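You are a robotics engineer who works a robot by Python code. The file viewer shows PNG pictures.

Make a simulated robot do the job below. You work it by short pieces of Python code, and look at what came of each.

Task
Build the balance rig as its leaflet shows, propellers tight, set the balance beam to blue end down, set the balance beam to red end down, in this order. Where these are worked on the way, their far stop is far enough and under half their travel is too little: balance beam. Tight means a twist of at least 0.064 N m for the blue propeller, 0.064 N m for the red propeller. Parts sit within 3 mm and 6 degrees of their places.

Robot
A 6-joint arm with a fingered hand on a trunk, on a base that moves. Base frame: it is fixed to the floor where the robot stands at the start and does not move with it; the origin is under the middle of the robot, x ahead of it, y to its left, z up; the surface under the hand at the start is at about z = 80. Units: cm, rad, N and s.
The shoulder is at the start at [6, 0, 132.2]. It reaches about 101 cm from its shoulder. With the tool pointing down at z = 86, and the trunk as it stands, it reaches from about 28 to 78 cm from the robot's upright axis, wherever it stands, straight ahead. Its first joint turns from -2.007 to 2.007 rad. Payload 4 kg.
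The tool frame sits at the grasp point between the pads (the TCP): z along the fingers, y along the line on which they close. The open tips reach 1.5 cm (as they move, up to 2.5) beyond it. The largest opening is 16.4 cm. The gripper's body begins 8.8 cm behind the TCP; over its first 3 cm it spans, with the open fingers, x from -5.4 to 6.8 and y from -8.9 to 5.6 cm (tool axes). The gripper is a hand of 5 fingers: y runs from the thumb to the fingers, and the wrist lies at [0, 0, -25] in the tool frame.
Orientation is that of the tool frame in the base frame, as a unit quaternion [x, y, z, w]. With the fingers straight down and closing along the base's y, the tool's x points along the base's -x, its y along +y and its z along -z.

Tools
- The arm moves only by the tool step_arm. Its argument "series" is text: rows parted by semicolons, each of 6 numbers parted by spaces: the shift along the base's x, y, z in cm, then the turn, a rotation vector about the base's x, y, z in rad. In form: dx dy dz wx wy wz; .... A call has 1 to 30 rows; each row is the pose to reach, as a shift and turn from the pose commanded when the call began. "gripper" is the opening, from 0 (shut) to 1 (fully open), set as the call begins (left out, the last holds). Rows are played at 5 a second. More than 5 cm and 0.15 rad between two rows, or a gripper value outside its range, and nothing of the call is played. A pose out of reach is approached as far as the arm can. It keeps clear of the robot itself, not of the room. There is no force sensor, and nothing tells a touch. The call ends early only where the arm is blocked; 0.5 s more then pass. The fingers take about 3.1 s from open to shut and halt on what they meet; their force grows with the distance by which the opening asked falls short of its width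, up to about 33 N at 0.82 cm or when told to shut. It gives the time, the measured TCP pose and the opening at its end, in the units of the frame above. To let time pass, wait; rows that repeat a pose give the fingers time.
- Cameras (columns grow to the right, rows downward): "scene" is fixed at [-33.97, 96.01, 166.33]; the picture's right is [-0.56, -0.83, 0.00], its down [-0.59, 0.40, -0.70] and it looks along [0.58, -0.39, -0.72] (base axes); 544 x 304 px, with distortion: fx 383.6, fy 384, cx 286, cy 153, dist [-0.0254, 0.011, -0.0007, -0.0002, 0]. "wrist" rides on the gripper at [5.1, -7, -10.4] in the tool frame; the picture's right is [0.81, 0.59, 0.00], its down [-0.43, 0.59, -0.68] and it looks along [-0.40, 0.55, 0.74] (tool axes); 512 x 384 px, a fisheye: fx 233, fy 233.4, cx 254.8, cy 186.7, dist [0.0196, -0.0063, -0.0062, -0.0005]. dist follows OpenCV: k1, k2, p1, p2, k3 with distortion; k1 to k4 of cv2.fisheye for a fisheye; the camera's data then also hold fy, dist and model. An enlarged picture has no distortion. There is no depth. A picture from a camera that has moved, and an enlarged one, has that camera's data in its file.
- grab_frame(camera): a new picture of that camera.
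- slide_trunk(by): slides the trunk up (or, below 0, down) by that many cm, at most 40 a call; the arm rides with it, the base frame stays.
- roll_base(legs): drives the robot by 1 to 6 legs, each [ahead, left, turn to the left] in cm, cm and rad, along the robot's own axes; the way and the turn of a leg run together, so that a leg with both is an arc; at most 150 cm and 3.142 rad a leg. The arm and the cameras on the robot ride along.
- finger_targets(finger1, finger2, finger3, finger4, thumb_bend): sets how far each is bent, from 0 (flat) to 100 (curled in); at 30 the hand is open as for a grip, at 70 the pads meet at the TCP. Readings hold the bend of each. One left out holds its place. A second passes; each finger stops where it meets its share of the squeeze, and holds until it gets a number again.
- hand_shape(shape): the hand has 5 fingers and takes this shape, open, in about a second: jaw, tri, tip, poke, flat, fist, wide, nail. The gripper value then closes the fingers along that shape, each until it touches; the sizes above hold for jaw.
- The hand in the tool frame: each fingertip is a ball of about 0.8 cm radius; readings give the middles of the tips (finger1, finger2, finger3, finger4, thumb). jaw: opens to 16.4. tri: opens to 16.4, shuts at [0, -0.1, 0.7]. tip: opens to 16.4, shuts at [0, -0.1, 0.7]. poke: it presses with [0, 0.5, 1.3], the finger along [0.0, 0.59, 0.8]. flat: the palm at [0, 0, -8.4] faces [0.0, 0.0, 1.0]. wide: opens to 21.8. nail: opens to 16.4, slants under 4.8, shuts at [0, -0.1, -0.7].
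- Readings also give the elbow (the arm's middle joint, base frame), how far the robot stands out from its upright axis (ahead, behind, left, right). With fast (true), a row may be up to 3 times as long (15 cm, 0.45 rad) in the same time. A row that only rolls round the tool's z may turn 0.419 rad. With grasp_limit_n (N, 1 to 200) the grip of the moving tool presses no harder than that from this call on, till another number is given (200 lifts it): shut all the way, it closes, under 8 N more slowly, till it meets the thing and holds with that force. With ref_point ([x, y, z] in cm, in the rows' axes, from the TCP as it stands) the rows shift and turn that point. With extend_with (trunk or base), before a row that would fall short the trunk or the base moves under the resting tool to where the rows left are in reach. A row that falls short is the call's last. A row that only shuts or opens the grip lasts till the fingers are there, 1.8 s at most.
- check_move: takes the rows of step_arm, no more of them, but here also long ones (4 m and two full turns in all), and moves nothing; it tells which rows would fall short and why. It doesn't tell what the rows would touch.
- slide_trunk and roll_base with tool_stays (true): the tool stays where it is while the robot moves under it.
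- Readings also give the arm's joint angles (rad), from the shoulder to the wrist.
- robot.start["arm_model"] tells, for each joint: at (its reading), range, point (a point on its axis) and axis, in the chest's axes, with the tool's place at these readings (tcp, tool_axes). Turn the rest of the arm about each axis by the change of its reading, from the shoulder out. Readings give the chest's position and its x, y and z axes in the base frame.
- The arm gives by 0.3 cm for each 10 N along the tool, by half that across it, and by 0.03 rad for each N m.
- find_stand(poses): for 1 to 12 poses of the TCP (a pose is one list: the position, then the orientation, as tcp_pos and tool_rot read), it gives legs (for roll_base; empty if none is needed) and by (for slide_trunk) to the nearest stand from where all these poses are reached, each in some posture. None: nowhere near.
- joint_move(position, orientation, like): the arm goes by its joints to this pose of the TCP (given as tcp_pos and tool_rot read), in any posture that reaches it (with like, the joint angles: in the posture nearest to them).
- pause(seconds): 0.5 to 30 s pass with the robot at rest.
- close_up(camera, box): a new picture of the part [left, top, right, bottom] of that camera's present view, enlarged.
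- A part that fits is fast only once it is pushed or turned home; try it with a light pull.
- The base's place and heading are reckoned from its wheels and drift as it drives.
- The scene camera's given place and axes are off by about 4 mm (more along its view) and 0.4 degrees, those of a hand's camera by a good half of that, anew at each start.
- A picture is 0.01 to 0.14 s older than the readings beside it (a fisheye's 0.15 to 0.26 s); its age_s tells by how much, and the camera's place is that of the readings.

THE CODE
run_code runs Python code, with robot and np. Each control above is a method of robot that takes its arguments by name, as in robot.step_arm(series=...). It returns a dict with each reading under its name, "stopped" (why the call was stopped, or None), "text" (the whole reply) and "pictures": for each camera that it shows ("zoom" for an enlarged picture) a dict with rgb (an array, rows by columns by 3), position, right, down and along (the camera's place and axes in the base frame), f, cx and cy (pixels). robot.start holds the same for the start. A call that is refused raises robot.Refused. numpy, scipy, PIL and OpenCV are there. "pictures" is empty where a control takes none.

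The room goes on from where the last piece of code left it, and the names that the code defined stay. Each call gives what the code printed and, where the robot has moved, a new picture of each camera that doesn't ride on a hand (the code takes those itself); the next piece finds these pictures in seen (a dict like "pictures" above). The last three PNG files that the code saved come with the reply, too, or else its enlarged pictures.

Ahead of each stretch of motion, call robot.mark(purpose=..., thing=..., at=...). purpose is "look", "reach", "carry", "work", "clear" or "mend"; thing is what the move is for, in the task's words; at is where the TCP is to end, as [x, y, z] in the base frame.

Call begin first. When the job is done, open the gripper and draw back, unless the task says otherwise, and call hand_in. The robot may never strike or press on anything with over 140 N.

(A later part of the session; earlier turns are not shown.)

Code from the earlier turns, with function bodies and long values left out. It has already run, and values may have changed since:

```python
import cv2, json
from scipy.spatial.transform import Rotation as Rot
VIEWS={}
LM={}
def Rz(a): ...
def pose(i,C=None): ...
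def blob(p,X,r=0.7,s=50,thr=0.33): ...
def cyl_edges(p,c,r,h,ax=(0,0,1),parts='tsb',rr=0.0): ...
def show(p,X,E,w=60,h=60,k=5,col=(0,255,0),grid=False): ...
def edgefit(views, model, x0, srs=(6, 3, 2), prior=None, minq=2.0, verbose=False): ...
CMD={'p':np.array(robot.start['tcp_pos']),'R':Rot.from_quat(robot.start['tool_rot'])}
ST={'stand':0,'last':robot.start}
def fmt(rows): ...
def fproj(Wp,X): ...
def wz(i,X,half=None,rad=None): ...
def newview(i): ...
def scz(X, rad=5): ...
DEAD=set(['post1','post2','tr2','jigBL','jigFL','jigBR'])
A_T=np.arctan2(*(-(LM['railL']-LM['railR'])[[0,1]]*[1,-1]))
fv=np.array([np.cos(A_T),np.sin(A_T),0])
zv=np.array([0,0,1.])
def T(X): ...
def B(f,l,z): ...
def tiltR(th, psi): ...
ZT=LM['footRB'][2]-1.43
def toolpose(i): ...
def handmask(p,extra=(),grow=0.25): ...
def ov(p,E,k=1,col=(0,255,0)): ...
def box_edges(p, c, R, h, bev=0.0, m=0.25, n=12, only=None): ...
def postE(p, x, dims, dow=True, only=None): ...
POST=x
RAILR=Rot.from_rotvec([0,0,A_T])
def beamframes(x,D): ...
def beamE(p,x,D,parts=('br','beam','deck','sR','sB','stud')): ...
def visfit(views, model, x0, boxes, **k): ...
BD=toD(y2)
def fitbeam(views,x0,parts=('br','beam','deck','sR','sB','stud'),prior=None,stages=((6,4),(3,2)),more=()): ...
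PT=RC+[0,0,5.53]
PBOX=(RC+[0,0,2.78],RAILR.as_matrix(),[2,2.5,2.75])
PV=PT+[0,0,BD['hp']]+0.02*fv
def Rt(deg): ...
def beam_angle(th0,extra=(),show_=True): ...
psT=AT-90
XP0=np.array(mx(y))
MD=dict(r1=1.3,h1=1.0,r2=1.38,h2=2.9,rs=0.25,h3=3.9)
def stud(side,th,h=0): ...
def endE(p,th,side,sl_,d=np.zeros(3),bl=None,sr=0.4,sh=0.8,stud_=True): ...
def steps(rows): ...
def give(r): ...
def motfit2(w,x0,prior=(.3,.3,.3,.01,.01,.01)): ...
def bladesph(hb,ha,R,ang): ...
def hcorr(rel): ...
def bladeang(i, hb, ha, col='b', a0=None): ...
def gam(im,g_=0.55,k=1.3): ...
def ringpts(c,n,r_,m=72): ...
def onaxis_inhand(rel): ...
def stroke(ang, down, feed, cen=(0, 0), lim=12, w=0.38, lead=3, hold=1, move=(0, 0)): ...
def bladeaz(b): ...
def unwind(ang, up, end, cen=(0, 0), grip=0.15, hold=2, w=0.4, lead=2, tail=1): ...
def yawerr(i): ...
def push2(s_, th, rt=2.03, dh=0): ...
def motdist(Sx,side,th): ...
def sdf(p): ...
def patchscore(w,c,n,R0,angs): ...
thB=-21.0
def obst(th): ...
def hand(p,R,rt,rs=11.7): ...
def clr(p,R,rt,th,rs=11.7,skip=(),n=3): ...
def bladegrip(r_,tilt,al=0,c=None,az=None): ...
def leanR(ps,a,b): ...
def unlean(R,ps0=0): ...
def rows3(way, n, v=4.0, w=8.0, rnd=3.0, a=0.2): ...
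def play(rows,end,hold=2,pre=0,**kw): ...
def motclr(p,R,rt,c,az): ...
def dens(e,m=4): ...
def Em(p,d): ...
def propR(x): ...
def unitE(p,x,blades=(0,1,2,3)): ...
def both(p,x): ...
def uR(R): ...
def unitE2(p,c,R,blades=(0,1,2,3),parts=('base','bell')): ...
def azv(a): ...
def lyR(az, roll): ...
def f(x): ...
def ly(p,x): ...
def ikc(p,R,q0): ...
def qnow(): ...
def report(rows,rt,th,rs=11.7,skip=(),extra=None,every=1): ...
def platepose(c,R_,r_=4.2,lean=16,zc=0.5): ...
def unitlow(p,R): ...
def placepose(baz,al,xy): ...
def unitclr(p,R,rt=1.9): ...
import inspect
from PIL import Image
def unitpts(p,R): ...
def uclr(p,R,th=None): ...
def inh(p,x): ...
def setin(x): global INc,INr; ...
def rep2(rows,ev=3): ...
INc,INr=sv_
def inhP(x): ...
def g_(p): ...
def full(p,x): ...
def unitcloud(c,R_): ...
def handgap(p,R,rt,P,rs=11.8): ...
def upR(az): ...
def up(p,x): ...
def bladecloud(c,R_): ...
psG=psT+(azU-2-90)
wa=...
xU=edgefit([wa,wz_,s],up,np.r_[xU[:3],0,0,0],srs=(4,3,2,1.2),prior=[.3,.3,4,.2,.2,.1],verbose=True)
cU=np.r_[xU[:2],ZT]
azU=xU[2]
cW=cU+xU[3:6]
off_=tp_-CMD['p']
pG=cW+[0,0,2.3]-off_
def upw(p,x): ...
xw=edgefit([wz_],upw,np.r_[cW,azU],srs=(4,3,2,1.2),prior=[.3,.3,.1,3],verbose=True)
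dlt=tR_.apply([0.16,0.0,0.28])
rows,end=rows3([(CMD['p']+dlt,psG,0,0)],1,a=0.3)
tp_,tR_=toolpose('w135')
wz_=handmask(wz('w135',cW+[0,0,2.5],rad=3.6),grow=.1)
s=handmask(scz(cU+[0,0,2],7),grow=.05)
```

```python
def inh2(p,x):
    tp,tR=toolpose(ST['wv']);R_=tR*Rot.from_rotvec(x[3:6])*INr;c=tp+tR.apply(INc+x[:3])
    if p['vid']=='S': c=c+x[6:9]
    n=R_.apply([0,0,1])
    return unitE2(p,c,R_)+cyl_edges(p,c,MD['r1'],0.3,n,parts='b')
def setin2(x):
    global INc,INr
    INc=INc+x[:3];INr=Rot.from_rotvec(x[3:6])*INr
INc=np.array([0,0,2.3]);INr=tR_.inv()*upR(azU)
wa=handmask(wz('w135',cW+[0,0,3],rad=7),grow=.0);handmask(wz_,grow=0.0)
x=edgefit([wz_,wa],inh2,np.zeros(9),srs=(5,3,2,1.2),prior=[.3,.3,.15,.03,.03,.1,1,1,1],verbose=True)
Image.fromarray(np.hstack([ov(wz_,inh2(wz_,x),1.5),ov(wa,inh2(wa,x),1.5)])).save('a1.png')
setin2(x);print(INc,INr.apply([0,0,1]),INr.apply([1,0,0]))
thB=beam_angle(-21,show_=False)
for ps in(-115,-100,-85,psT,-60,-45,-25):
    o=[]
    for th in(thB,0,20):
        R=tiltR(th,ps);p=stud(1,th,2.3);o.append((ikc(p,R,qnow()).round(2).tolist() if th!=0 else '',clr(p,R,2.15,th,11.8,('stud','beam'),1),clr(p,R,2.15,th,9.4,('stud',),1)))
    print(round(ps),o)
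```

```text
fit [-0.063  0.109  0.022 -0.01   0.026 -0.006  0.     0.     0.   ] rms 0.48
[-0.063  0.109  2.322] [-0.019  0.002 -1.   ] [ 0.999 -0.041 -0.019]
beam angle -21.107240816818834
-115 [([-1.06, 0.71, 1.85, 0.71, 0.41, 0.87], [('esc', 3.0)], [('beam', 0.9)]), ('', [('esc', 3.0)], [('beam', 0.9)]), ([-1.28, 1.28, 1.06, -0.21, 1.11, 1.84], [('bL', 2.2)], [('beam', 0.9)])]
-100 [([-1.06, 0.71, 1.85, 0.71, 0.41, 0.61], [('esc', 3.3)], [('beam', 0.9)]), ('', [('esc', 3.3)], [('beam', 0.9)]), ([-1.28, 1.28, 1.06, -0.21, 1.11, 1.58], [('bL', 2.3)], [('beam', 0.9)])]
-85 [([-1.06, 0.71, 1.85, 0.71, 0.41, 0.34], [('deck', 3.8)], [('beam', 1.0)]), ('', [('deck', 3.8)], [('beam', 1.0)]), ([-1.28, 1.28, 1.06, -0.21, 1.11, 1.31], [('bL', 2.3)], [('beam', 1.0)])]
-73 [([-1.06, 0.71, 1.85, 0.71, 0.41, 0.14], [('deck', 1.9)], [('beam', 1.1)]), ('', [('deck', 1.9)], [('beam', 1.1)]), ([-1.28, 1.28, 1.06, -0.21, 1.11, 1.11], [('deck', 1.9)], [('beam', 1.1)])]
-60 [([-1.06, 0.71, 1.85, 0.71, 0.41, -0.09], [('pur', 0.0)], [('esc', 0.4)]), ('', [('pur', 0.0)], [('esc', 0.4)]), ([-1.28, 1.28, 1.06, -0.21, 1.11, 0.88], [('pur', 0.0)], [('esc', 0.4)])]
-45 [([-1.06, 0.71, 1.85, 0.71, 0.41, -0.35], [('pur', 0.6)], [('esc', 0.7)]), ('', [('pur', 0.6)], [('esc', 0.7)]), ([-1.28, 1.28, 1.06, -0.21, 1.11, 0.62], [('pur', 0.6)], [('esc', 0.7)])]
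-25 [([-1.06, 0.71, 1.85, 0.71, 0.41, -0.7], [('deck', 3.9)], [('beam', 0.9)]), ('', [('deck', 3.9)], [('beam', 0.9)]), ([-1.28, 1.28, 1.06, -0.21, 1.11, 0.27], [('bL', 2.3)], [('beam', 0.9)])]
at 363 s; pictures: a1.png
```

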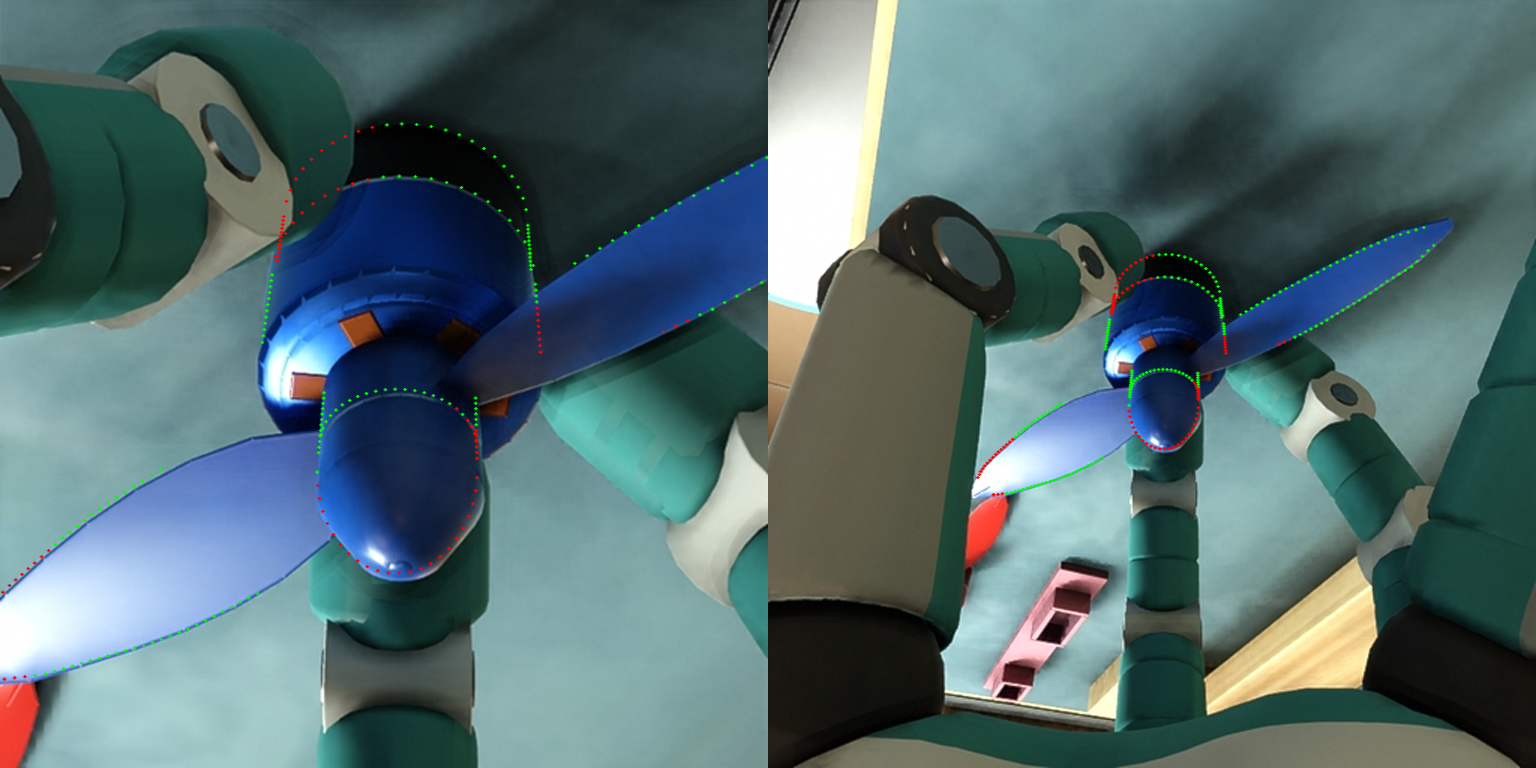

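```python
RS=Rt(thB)*RAILR;nS=RS.apply([0,0,1]);psM=-95
def mplace(h,th,ps,lat=(0,0)):
    Rs=Rt(th)*RAILR;n=Rs.apply([0,0,1]);R=tiltR(th,ps);a=(R*INr).apply([0,0,1]);R=Rot.from_rotvec(np.cross(a,n))*R
    return stud(1,th,h)+Rs.apply([*lat,0])-R.apply(INc),R
pM,RM=mplace(2.0,thB,psM);uM=unlean(RM,psM);print(T(pM),uM)
p0=CMD['p'].copy()
way=[(p0+[0,0,4],psG,0,0),(B(31,70,99),-100,8,0),(B(34,72.5,105.5),-97,uM[1]*.8,0),(pM+nS*2.2,*uM),(pM,*uM)]
rows,end=rows3(way,30,v=4.0,w=8.0,rnd=2.5,a=0.2)
q=qnow();wv=9
for j,rw in enumerate(rows):
    p=CMD['p']+rw[:3];R=Rot.from_rotvec(rw[3:])*CMD['R'];q=ikc(p,R,q);c=clr(p,R,2.15,thB,11.8,(),2)+clr(p,R,2.15,thB,9.4,(),1);u=uclr(p,R)
    if j%2==0 or j==len(rows)-1: print(j+1,T(p).round(1),q.round(2),c,u)
print(steps(rows),robot.check_move(series=fmt(rows))['text'].split('\n')[0])
```

```text
[ 42.783  73.538 103.478] (np.float64(-94.94517259450441), np.float64(20.045614274281405), np.float64(0.30086735675955684))
1 [30.3 61.9 82.4] [-1.22  1.03  2.    0.    0.11  1.44] [('mat', 0.9), ('post', 3.9), ('mat', 0.9)] [('mat', -0.0), ('rprop', 2.9)]
3 [30.3 61.9 83.4] [-1.22  1.    2.02  0.    0.12  1.44] [('mat', 2.0), ('post', 3.9), ('mat', 2.0)] [('mat', 1.0), ('rprop', 3.4)]
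5 [30.3 62.1 85.5] [-1.22  0.94  2.05  0.01  0.15  1.43] [('br', 3.9), ('post', 4.0), ('br', 3.9)] [('mat', 3.0), ('rprop', 4.9)]
7 [30.4 63.2 88.2] [-1.23  0.87  2.08  0.07  0.18  1.37] [('br', 4.4), ('deck', 4.4), ('br', 4.4)] [('mat', 5.7), ('rprop', 7.6)]
9 [30.5 64.8 90.8] [-1.24  0.8   2.08  0.14  0.22  1.31] [('deck', 4.1), ('beam', 4.8), ('deck', 4.1)] [('mat', 8.3), ('beam', 9.1)]
11 [30.7 66.5 93.5] [-1.25  0.74  2.09  0.18  0.25  1.27] [('beam', 4.8), ('esc', 4.8), ('beam', 4.8)] [('beam', 8.5), ('esc', 9.1)]
13 [30.8 68.2 96.1] [-1.26  0.68  2.08  0.21  0.29  1.24] [('beam', 5.3), ('esc', 5.3), ('beam', 5.3)] [('beam', 8.3), ('stud', 8.9)]
15 [31.2 69.8 98.8] [-1.26  0.63  2.08  0.25  0.33  1.2 ] [('beam', 6.0), ('esc', 6.5), ('beam', 6.0)] [('beam', 8.1), ('stud', 8.5)]
17 [ 32.1  70.9 101.5] [-1.24  0.58  2.07  0.33  0.36  1.1 ] [('beam', 6.3), ('stud', 6.4), ('beam', 6.3)] [('beam', 7.9), ('stud', 8.1)]
19 [ 33.4  72.  104.1] [-1.21  0.53  2.07  0.42  0.38  0.97] [('stud', 6.5), ('beam', 6.7), ('stud', 6.5)] [('beam', 7.8), ('stud', 8.0)]
21 [ 35.6  72.5 105.4] [-1.17  0.52  2.03  0.49  0.4   0.85] [('stud', 5.7), ('beam', 6.2), ('stud', 5.7)] [('stud', 6.3), ('beam', 6.4)]
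23 [ 38.7  72.6 105.5] [-1.11  0.56  1.98  0.54  0.43  0.75] [('stud', 4.5), ('beam', 5.2), ('stud', 4.5)] [('stud', 4.1), ('beam', 4.6)]
25 [ 41.5  72.8 105.3] [-1.07  0.6   1.92  0.58  0.46  0.66] [('stud', 4.1), ('beam', 4.9), ('stud', 4.1)] [('stud', 3.2), ('beam', 3.9)]
27 [ 42.8  73.1 104.6] [-1.05  0.63  1.88  0.6   0.46  0.62] [('stud', 3.5), ('beam', 4.1), ('stud', 3.5)] [('stud', 2.4), ('beam', 3.1)]
29 [ 42.8  73.5 103.6] [-1.06  0.66  1.87  0.62  0.45  0.61] [('stud', 2.6), ('beam', 3.0), ('stud', 2.6)] [('stud', 1.5), ('beam', 2.1)]
30 [ 42.8  73.5 103.5] [-1.06  0.66  1.87  0.62  0.45  0.6 ] [('stud', 2.4), ('beam', 2.9), ('stud', 2.4)] [('stud', 1.4), ('beam', 1.9)]
(np.float64(1.57), np.float64(0.031), np.float64(0.031)) every row is in reach
at 363 s; pictures: scene
```

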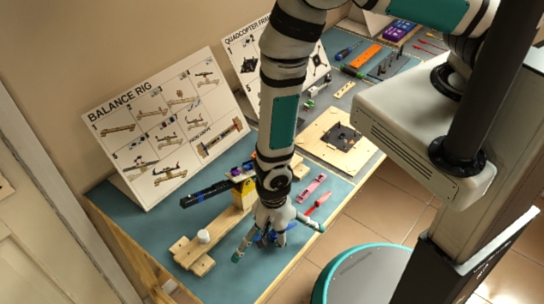

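```python
pM,RM=mplace(1.8,thB,psM);uM=unlean(RM,psM)
way=[(p0+[0,0,3],psG,0,0),(B(35.5,71,101),-98,14,0),(B(39.5,72.8,104.6),-96,uM[1]*.95,0),(pM+nS*1.1,*uM),(pM,*uM)]
rows,end=rows3(way,24,v=4.0,w=8.0,rnd=1.8,a=0.22)
q=qnow();wv=[]
for j,rw in enumerate(rows):
    p=CMD['p']+rw[:3];R=Rot.from_rotvec(rw[3:])*CMD['R'];c=clr(p,R,2.15,thB,11.8,('mat',),1)+clr(p,R,2.15,thB,9.4,('mat',),1);u=[a for a in uclr(p,R) if a[0]!='mat'];wv.append((min(a[1] for a in c),u[0][1]))
print(wv,steps(rows))
if np.min(wv)>=1.0:
    robot.mark(purpose='mend',thing='blue motor',at=[float(a) for a in mplace(0,20,psM)[0]])
    r=play(rows,end,hold=2)
    W=newview('w136');ST['wv']='w136';tp_,tR_=toolpose('w136')
    wa=wz('w136',stud(1,thB,2),rad=6);s=scz(stud(1,thB,2),4)
    Image.fromarray(np.hstack([ov(wa,inh2(wa,np.zeros(9))+endE(wa,thB,1,16.78),1.2),cv2.resize(ov(s,inh2(s,np.zeros(9))+endE(s,thB,1,16.78)),(1088,614),interpolation=cv2.INTER_CUBIC)])).save('a1.png')
    Image.fromarray(W['rgb']).resize((1024,768),Image.BICUBIC).save('a0.png')
```

```text
[(3.2, 2.9), (3.3, 3.1), (3.5, 3.6), (3.8, 4.4), (3.7, 5.6), (3.6, 7.1), (3.3, 8.0), (2.9, 7.8), (2.8, 7.1), (2.6, 6.4), (2.5, 5.8), (2.7, 5.4), (2.9, 4.9), (3.0, 4.7), (3.2, 4.8), (3.2, 4.5), (2.9, 3.7), (3.1, 3.1), (3.2, 2.5), (3.1, 2.2), (3.0, 1.9), (2.8, 1.8), (2.4, 1.4), (2.3, 1.2)] (np.float64(1.71), np.float64(0.028), np.float64(0.028))
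t 369.1 tcp [19.87, 82.71, 103.26] err [ 0.077 -0.097 -0.032] [ 3.635 -9.313 -0.234] open 2.18 stopped None
  q [-1.065, 0.653, 0.0, 1.88, 0.623, 0.428, 0.604] bend [27.0, 64.0, 64.0, 18.0, 65.0] chest [-8.61, 30.21, 132.15]
  tips [[8.88, -2.89, 0.48], [1.21, 1.51, 0.68], [-1.21, 1.63, 0.59], [-9.73, -3.19, 0.17], [-0.02, -1.78, 0.69]]
at 369 s; pictures: scene, a1.png, a0.png
```

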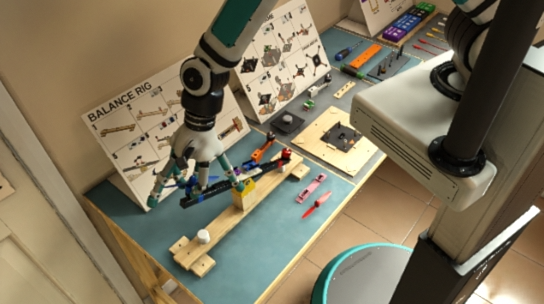

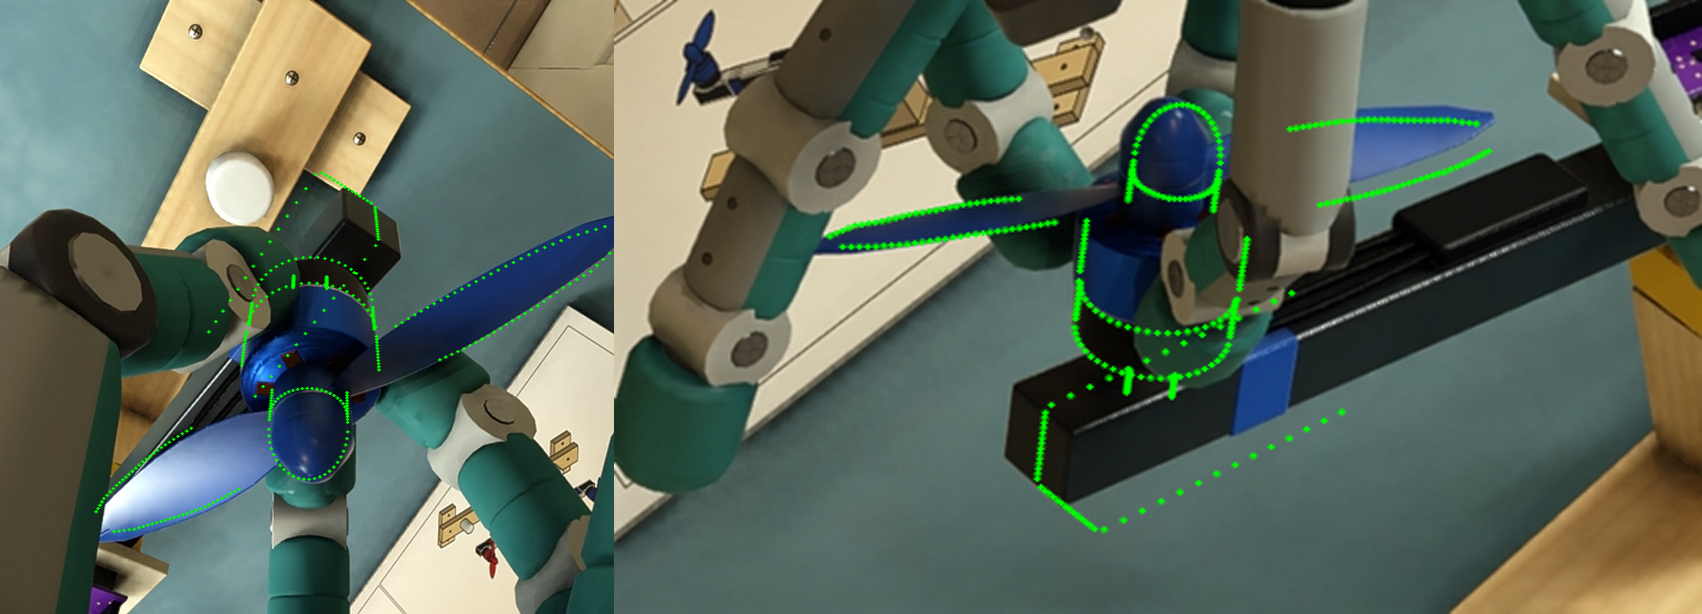

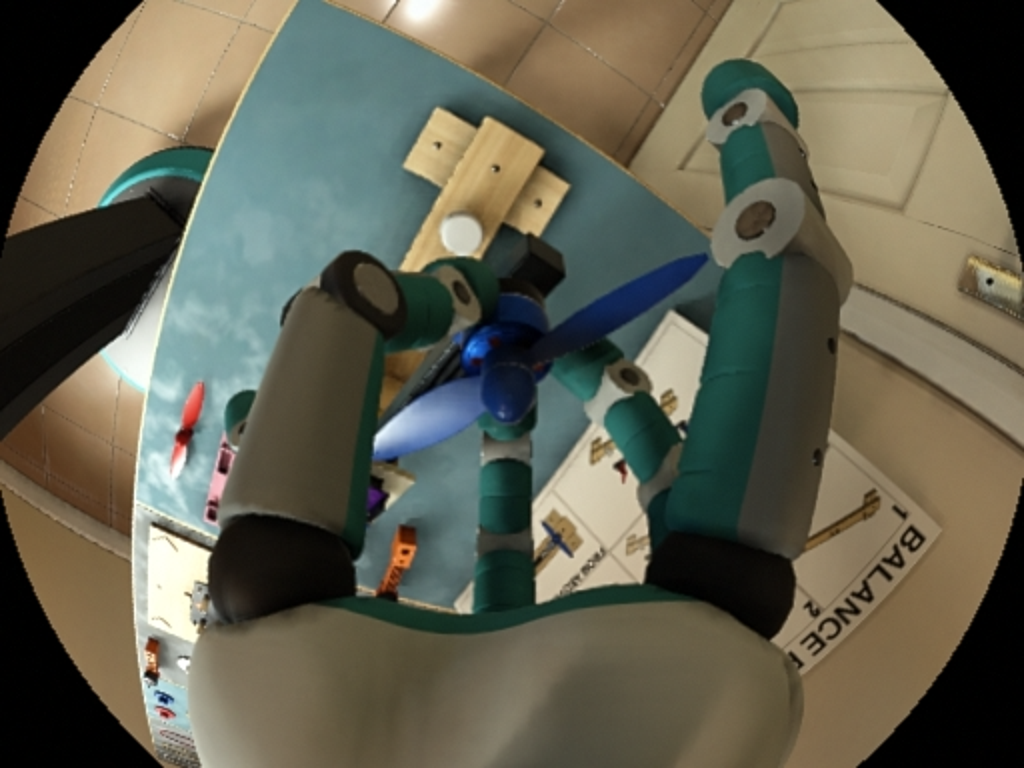

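```python
print(BD,PT,A_T)
def allE(p,th):
    E=[]
    for k,b in obst(th).items():
        if k in('mat','pink','rprop','bolt','cheek'): continue
        E+=box_edges(p,b[0],np.array(b[1]),b[2],n=10)
    return E
V=[scz(B(42.85,l_,z_),8) for l_,z_ in((76,83),(59.6,88),(44,85))]
Image.fromarray(np.vstack([ov(p,allE(p,thB),2) for p in V[:2]])).save('a1.png')
Image.fromarray(np.vstack([ov(p,allE(p,thB),2) for p in V[2:]])).save('a2.png')
```

```text
{'hp': np.float64(4.177966320634642), 'bw': np.float64(0.8478079277905434), 'bh': np.float64(0.8786519484305515), 'bl': np.float64(18.427014596753253), 'dw': np.float64(1.978745027448893), 'dl': np.float64(4.675589096401749), 'd0': np.float64(1.6150574512834106), 'd1': np.float64(2.094780803490738), 'brh': np.float64(1.9406269340141966), 'sl': np.float64(16.71840446497981), 'sRl': np.float64(-2.1821020655579897), 'sRh': np.float64(1.4327831209838748), 'sBl': np.float64(2.881749790318235), 'sBh': np.float64(0.8877454772897149), 'sw': np.float64(0.5224137990474351), 'sz': np.float64(0.9018621171646395)} [23.862 69.426 88.356] 0.29186586612345183
at 369 s; pictures: a1.png, a2.png
```

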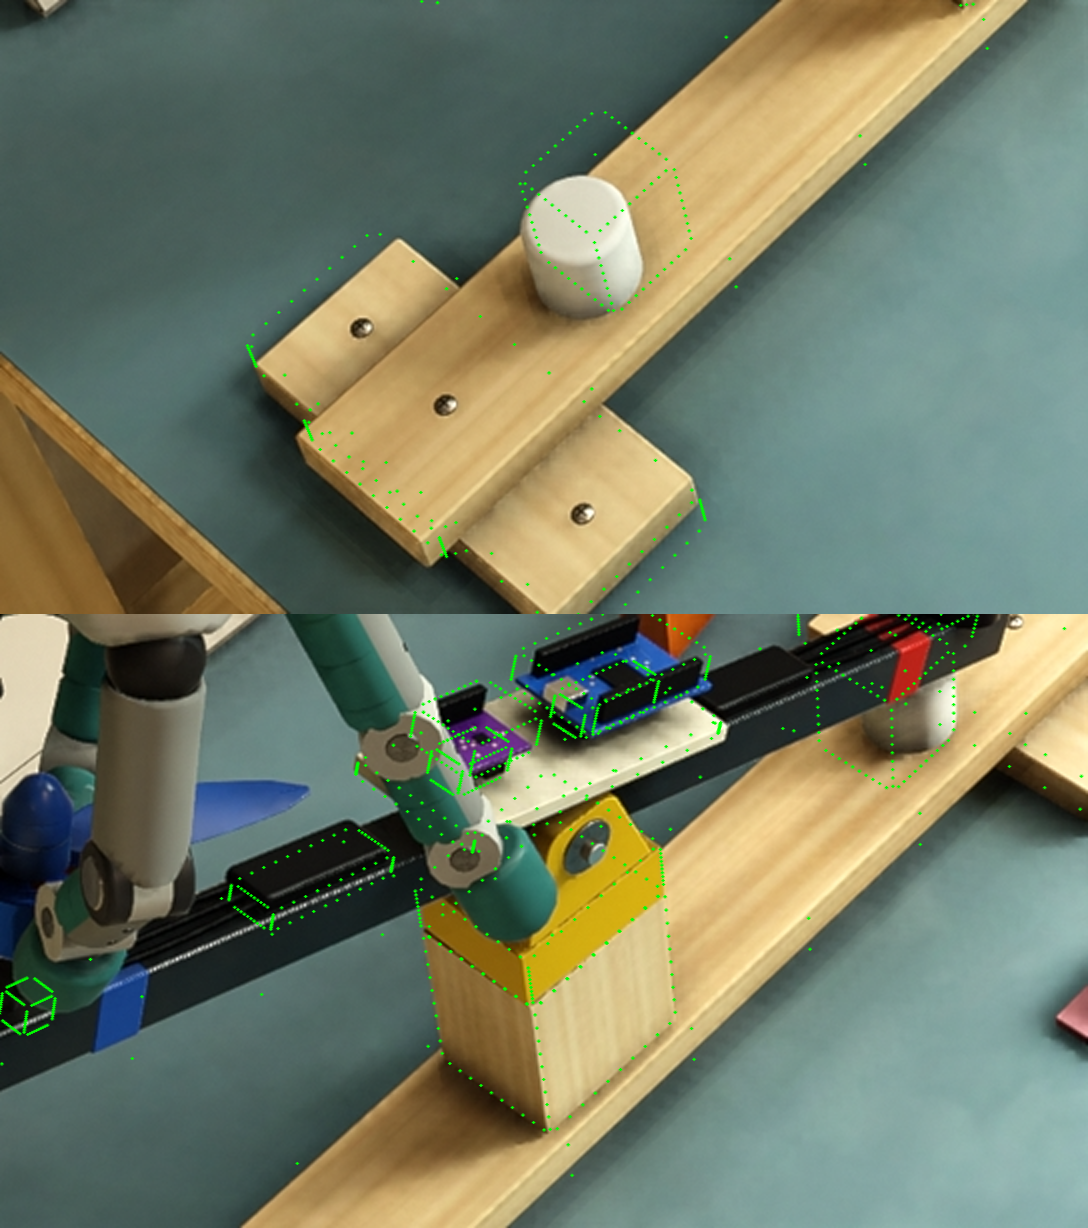

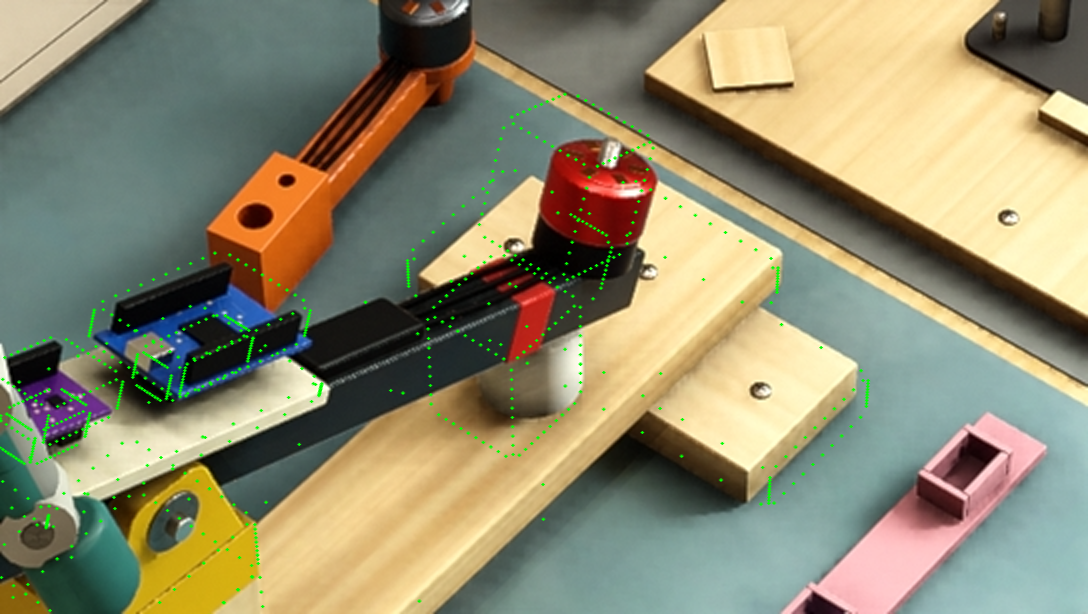

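```python
print({k:T(v).round(2).tolist() for k,v in LM.items() if 30<T(v)[1]<90 and 30<T(v)[0]<55},DEAD)
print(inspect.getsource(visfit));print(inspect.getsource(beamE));print(PBOX)
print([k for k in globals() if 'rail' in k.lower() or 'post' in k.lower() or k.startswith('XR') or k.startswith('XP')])
```

```text
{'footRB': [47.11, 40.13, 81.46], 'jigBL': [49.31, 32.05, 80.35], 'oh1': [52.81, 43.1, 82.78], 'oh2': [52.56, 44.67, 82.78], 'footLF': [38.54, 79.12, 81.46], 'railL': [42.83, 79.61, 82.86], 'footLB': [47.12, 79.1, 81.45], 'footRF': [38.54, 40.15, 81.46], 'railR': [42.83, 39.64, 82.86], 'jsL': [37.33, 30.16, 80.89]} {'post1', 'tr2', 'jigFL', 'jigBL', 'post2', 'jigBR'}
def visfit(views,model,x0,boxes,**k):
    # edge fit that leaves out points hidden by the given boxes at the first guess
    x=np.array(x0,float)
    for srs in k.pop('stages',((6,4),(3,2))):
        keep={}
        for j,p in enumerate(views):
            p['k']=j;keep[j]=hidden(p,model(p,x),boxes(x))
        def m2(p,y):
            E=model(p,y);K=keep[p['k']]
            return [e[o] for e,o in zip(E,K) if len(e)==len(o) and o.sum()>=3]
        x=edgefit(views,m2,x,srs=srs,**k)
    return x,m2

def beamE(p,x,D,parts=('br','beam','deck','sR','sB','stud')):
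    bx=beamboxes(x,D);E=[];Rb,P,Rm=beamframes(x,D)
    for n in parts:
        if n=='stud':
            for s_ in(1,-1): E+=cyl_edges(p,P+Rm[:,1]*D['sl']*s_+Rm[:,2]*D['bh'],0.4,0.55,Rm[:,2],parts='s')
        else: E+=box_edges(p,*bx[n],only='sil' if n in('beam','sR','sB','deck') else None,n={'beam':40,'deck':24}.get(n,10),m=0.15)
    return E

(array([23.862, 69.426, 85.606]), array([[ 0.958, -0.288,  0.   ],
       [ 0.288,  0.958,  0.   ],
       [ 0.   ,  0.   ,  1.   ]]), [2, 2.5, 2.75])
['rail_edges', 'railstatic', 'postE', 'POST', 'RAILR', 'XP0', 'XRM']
at 369 s; pictures: none, as the robot has not moved
```

```python
tiles=[]
for n in ['footLF','railL','footLB','footRF','railR','footRB','oh1']:
    p=scz(LM[n],2);b=blob(p,LM[n],0.6,thr=0.33)
    print(n,None if b is None else (T(b)-T(LM[n])).round(2))
    a=show(p,LM[n],[LM[n][None]],40,40,2);tiles.append(a)
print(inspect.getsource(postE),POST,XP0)
x0=np.array([*(PT+0.02*fv),0,0,A_T,np.radians(thB)]);Rb,P,Rm=beamframes(x0,BD)
occ=[np.r_[tp_+tR_.apply(INc+[0,0,-h]),1.6] for h in(0.6,1.4,2.2)]
Vb=[handmask(scz(P+Rm[:,1]*d_,4),occ,grow=.15) for d_ in (15,-15,7,-7,0)]+[handmask(scz(PT,4),occ,grow=.15)]
x1=x0.copy();x1[5]-=np.radians(2.5)
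xb,m2=fitbeam(Vb,x1,parts=('br','beam','deck'),prior=[.1,.1,.1,.01,.01,.1,.1],stages=((8,6),(4,2),(2,1.2)),more=[PBOX])
print(T(xb[:3])-T(x0[:3]),np.degrees(xb[3:]-x0[3:]))
Image.fromarray(np.vstack([np.hstack([ov(Vb[i],m2(Vb[i],xb),1.5) for i in ii]) for ii in((0,1),(2,3),(4,5))])).save('a1.png')
Image.fromarray(np.hstack(tiles)).save('a2.png')
```

```text
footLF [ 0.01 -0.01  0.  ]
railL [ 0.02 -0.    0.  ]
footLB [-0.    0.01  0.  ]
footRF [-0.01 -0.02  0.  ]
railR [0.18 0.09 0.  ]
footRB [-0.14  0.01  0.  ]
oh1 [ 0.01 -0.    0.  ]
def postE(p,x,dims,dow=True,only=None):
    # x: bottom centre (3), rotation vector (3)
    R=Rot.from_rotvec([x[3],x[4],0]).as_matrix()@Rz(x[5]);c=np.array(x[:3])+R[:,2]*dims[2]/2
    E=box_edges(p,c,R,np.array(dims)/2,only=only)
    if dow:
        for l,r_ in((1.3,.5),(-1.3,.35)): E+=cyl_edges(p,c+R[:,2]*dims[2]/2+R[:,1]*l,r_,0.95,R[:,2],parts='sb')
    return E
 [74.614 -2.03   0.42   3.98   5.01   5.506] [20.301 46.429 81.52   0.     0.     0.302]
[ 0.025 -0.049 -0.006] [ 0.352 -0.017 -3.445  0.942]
at 369 s; pictures: a1.png, a2.png
```

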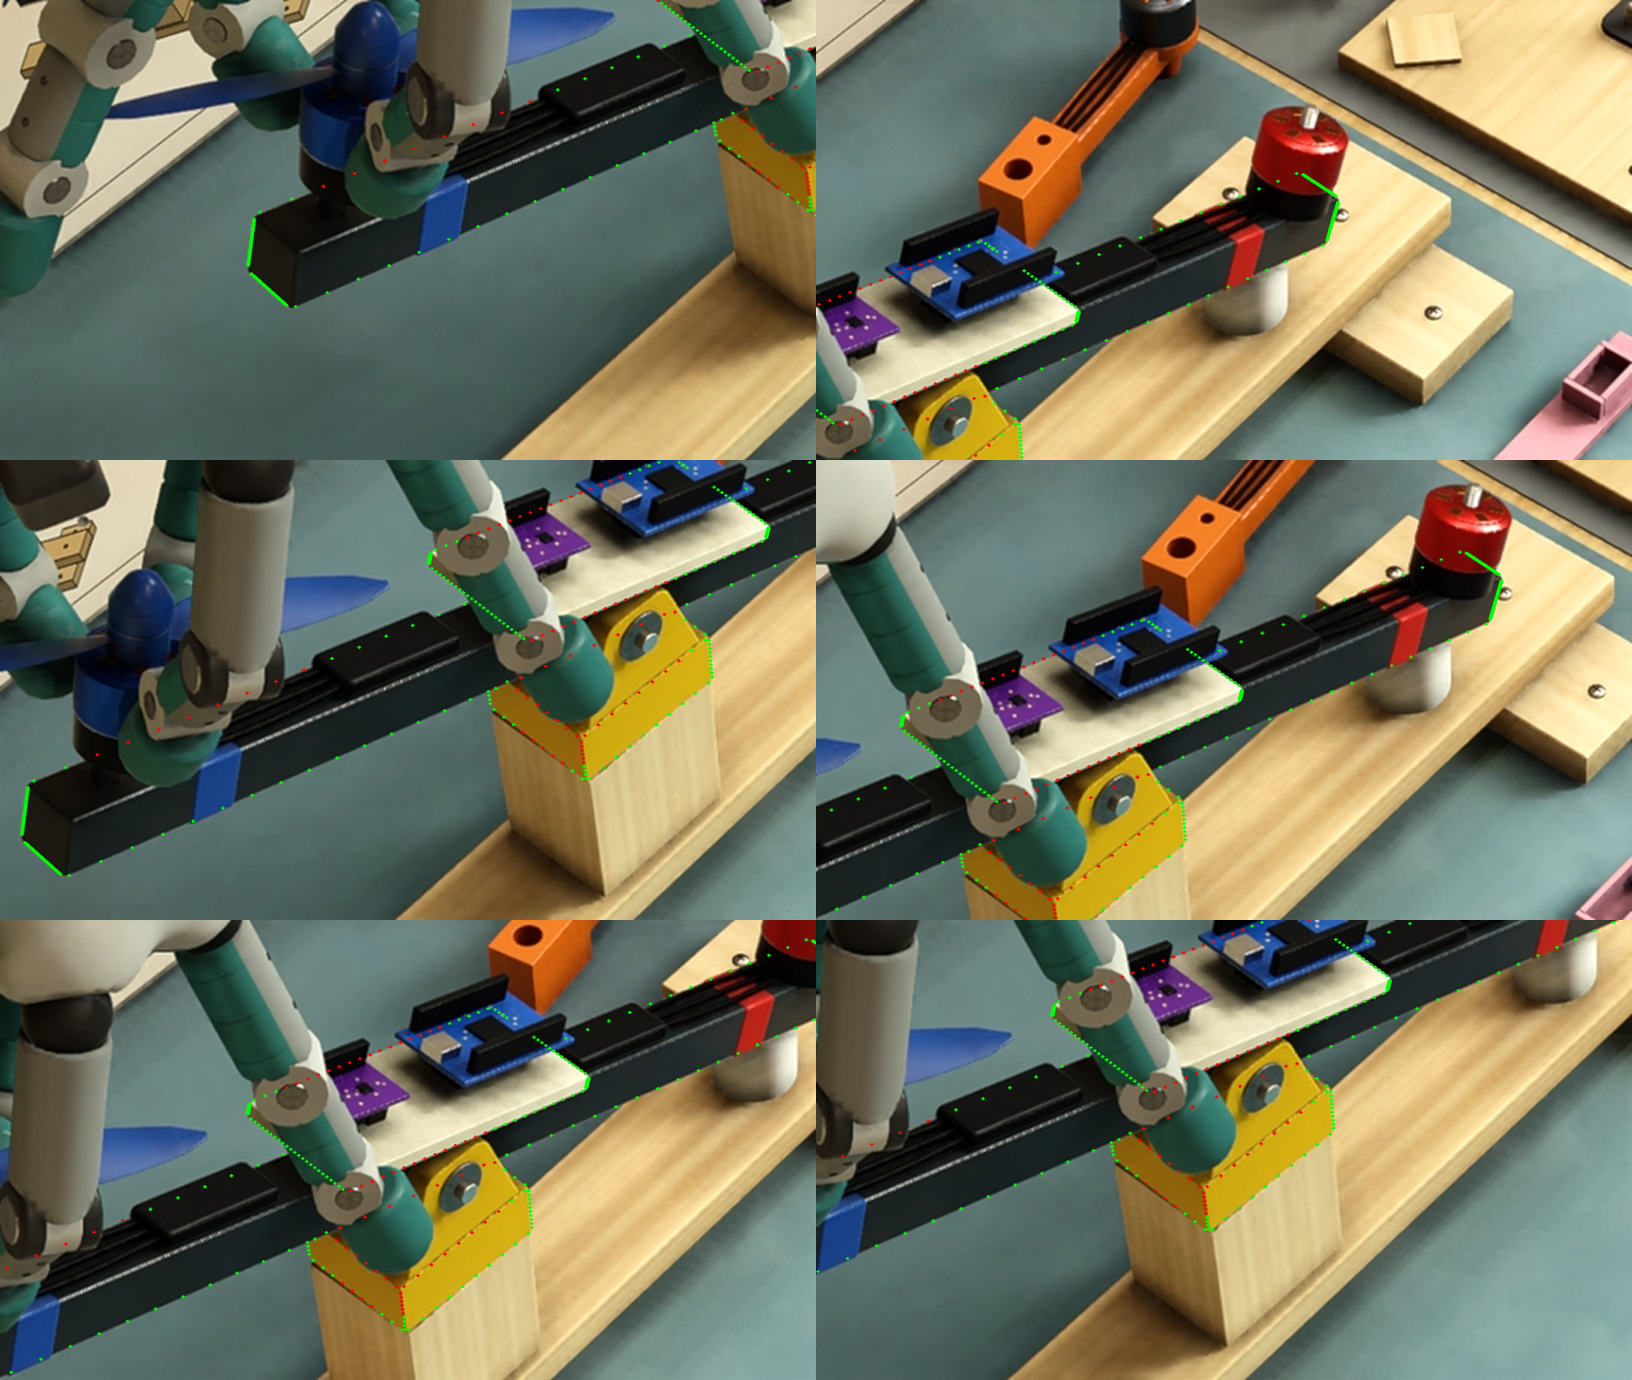

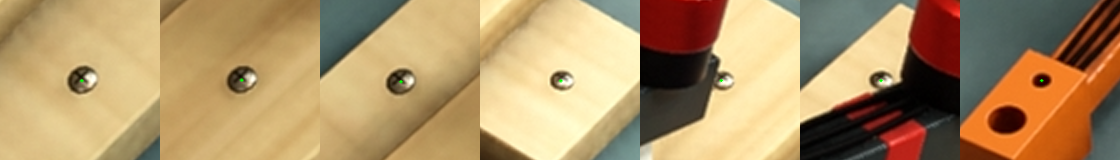

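```python
pa=handmask(scz(B(42.85,59.62,86.5),4.2),occ,grow=.15);pb_=handmask(scz(B(41.2,60,88.4),2.2),occ,grow=.15);pc_=handmask(scz(B(41.2,60,83),2.2),occ,grow=.15)
def pE(p,x):
    R=Rot.from_rotvec([x[3],x[4],0]).as_matrix()@Rz(x[5]);c=np.array(x[:3])+R[:,2]*POST[5]/2
    E=box_edges(p,c,R,np.array(POST[3:6])/2,n=20)
    return [e for e in E if e[:,2].mean()<87.5]
xp0=np.array([*B(42.85,59.62,82.85),0,0,A_T])
xp=edgefit([pa,pb_,pc_],pE,xp0,srs=(3,2,1.2),prior=[.2,.2,.03,.003,.003,.1],verbose=True,minq=1.0)
print(T(xp[:3]),np.degrees(xp[3:]-xp0[3:]))
Image.fromarray(np.vstack([np.hstack([cv2.resize(p['rgb'],None,fx=1.6,fy=1.6,interpolation=cv2.INTER_CUBIC),ov(p,pE(p,xp0),1.6)]) for p in (pa,pb_,pc_)])).save('a1.png')
```

```text
fit [23.907 69.406 82.834  0.    -0.     0.267] rms 0.4
[42.866 59.591 82.834] [ 0.015 -0.008 -1.406]
at 369 s; pictures: a1.png
```

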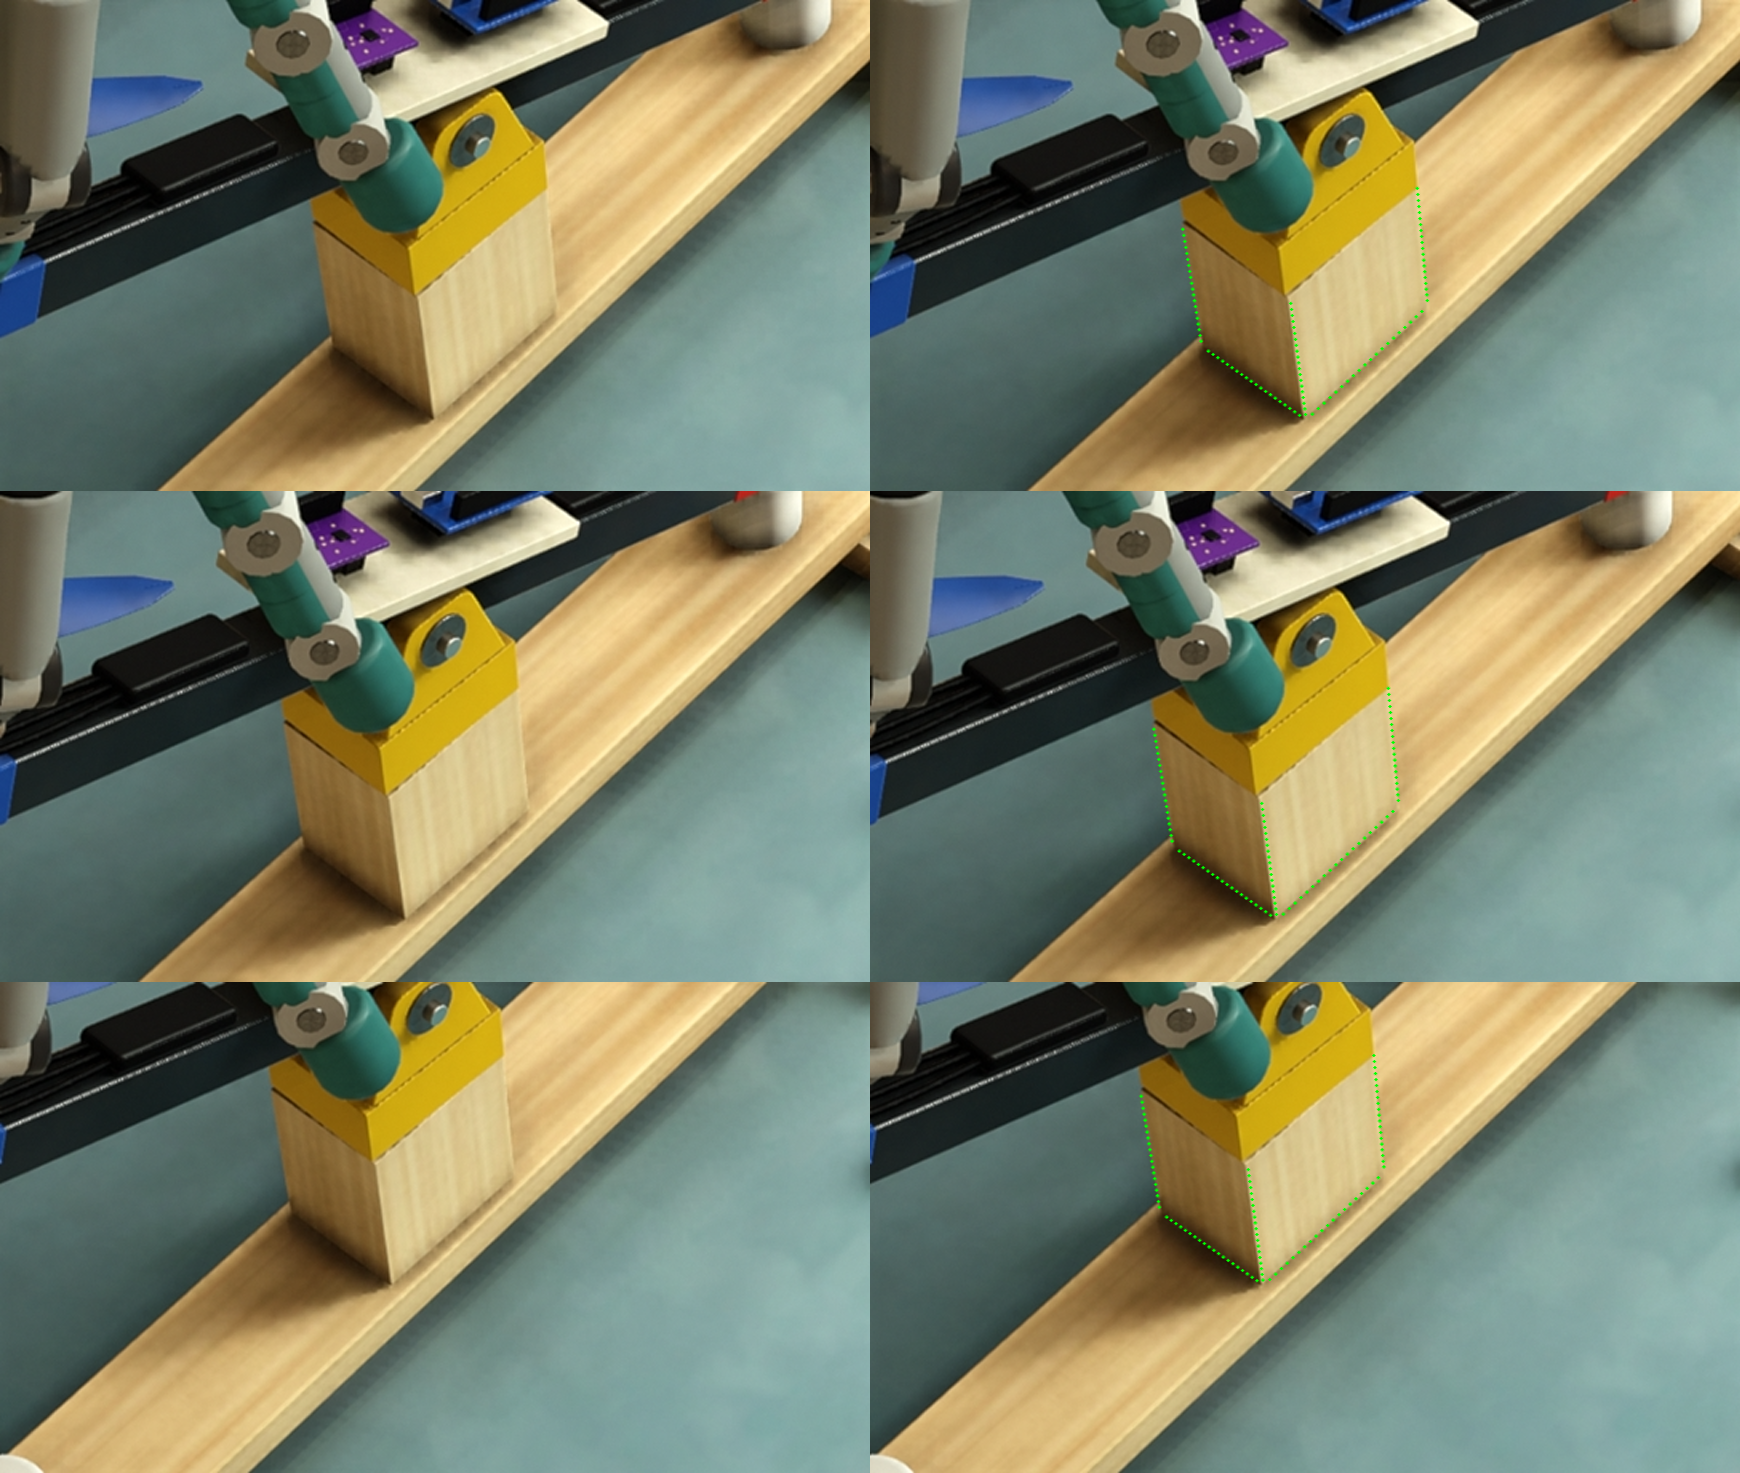

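```python
ids=[k for k in VIEWS if isinstance(k,str) and k.startswith('w') and k[1:].isdigit() and 96<=int(k[1:])<=124]
for k in ids: print(k,T(VIEWS[k]['tcp']).round(1),np.round(unlean(VIEWS[k]['rot'],0)),VIEWS[k]['tips'][4])
def bumE(p,x): return cyl_edges(p,B(x[0],x[1],82.85),x[2],x[3]-0.15,zv,parts='sbt') if 1 else 0
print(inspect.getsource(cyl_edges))
pq=scz(B(42.85,75,84.3),2.5)
xq=edgefit([pq],lambda p,x:cyl_edges(p,B(x[0],x[1],82.85),x[2],x[3],zv,parts='sbt'),[42.85,74.7,1.2,2.8],srs=(8,5,3,2),prior=[.1,1,.3,.5],verbose=True)
Image.fromarray(ov(pq,cyl_edges(pq,B(xq[0],xq[1],82.85),xq[2],xq[3],zv,parts='sbt'),2)).save('a1.png')
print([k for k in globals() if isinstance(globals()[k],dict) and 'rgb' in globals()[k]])
```

```text
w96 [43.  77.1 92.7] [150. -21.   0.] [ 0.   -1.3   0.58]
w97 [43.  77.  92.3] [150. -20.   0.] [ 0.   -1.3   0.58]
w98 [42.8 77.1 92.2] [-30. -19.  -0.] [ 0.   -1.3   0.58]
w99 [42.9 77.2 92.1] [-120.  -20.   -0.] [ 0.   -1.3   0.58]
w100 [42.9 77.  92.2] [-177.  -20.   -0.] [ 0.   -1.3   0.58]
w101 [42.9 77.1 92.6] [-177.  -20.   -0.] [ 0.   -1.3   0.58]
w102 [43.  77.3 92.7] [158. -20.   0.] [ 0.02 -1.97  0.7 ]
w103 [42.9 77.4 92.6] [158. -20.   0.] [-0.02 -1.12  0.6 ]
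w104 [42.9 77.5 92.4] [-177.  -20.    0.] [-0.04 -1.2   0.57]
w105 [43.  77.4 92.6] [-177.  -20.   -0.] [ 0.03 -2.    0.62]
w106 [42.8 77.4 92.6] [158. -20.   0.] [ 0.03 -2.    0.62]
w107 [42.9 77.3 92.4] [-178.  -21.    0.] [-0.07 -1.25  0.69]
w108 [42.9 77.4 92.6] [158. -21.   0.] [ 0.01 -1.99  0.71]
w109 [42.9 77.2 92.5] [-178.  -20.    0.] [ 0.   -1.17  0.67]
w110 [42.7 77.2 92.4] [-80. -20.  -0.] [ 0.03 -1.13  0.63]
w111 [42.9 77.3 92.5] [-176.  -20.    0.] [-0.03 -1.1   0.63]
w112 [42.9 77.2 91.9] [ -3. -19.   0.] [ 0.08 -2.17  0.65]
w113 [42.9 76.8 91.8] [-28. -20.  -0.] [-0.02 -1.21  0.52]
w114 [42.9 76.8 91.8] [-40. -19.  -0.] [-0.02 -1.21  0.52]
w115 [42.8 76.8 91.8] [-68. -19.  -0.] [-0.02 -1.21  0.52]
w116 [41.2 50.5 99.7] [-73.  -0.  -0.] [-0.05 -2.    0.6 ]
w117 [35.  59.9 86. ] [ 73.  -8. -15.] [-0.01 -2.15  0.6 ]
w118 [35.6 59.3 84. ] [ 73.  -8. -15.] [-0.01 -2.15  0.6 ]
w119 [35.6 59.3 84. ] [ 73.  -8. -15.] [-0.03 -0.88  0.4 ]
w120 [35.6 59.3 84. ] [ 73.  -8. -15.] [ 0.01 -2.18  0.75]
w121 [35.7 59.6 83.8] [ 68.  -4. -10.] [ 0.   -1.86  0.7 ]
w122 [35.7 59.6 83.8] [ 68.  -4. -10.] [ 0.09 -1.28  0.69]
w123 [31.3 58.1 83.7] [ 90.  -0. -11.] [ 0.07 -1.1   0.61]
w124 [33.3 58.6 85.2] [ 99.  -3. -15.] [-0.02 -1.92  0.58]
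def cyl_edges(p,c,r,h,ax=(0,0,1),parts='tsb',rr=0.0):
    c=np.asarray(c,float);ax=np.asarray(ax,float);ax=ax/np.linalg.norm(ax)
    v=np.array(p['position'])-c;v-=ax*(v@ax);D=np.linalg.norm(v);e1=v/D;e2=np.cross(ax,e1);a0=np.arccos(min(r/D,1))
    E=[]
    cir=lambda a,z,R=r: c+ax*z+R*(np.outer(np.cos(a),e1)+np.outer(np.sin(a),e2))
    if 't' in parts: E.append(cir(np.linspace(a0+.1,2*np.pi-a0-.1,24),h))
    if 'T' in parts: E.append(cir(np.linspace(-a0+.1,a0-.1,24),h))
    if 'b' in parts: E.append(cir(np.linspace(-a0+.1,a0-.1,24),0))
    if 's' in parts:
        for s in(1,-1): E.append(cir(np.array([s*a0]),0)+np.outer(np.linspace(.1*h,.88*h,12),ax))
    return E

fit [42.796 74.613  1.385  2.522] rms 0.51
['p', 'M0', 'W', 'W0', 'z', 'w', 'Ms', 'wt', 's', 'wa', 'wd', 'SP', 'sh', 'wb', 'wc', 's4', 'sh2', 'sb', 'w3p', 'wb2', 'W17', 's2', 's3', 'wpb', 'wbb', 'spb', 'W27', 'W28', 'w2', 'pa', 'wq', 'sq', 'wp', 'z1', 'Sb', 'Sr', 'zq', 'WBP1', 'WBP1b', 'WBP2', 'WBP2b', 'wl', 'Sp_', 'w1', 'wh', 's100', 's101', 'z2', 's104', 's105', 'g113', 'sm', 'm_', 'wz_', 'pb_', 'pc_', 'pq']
at 369 s; pictures: a1.png
```

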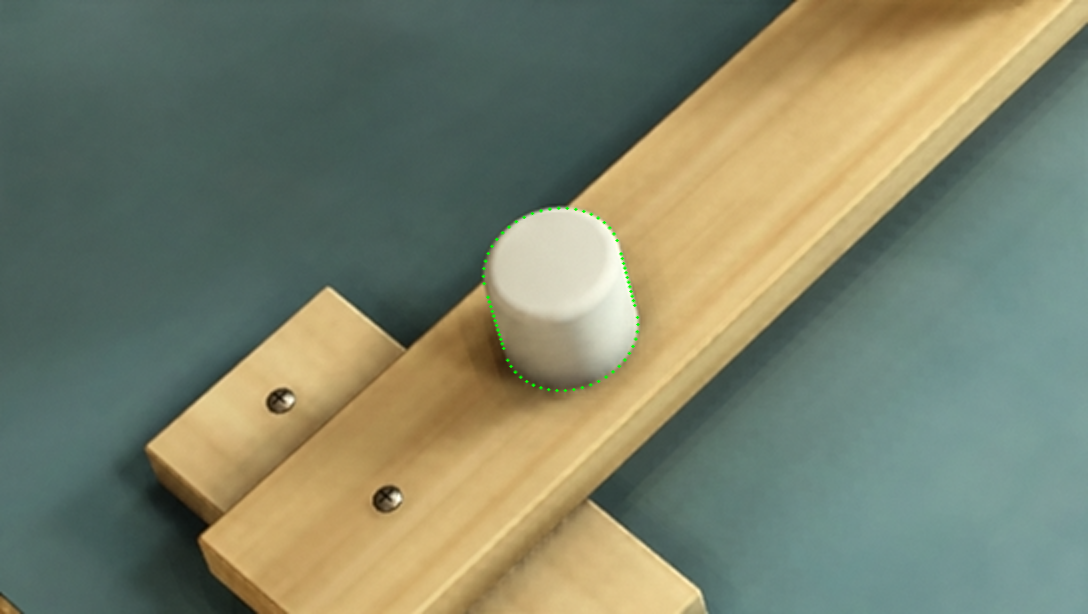

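```python
def wov(i,th):
    pos,R=pose(i);Wp=dict(position=pos,right=R[:,0],down=R[:,1],along=R[:,2]);im=cv2.resize(VIEWS[i]['rgb'],None,fx=1.8,fy=1.8,interpolation=cv2.INTER_CUBIC);im=(255*(im/255.)**0.7).astype(np.uint8)
    Rm=(Rt(th)*RAILR).as_matrix();E=box_edges(Wp,PV,Rm,[BD['bw'],BD['bl'],BD['bh']],n=60)+[LM[n][None] for n in LM]
    for e in E:
        for X in e:
            c,a=fproj(Wp,X)
            if a<1.3: cv2.circle(im,(int((c[0]*1.8+.4)*16),int((c[1]*1.8+.4)*16)),20,(0,255,0),-1,cv2.LINE_AA,4)
    cv2.putText(im,i,(10,30),0,1,(255,0,255),2);return im
Image.fromarray(np.vstack([np.hstack([wov('w112',20),wov('w114',20)]),np.hstack([wov('w115',20),wov('w116',-20.2)])])).save('a1.png')
```

```text
at 369 s; pictures: a1.png
```

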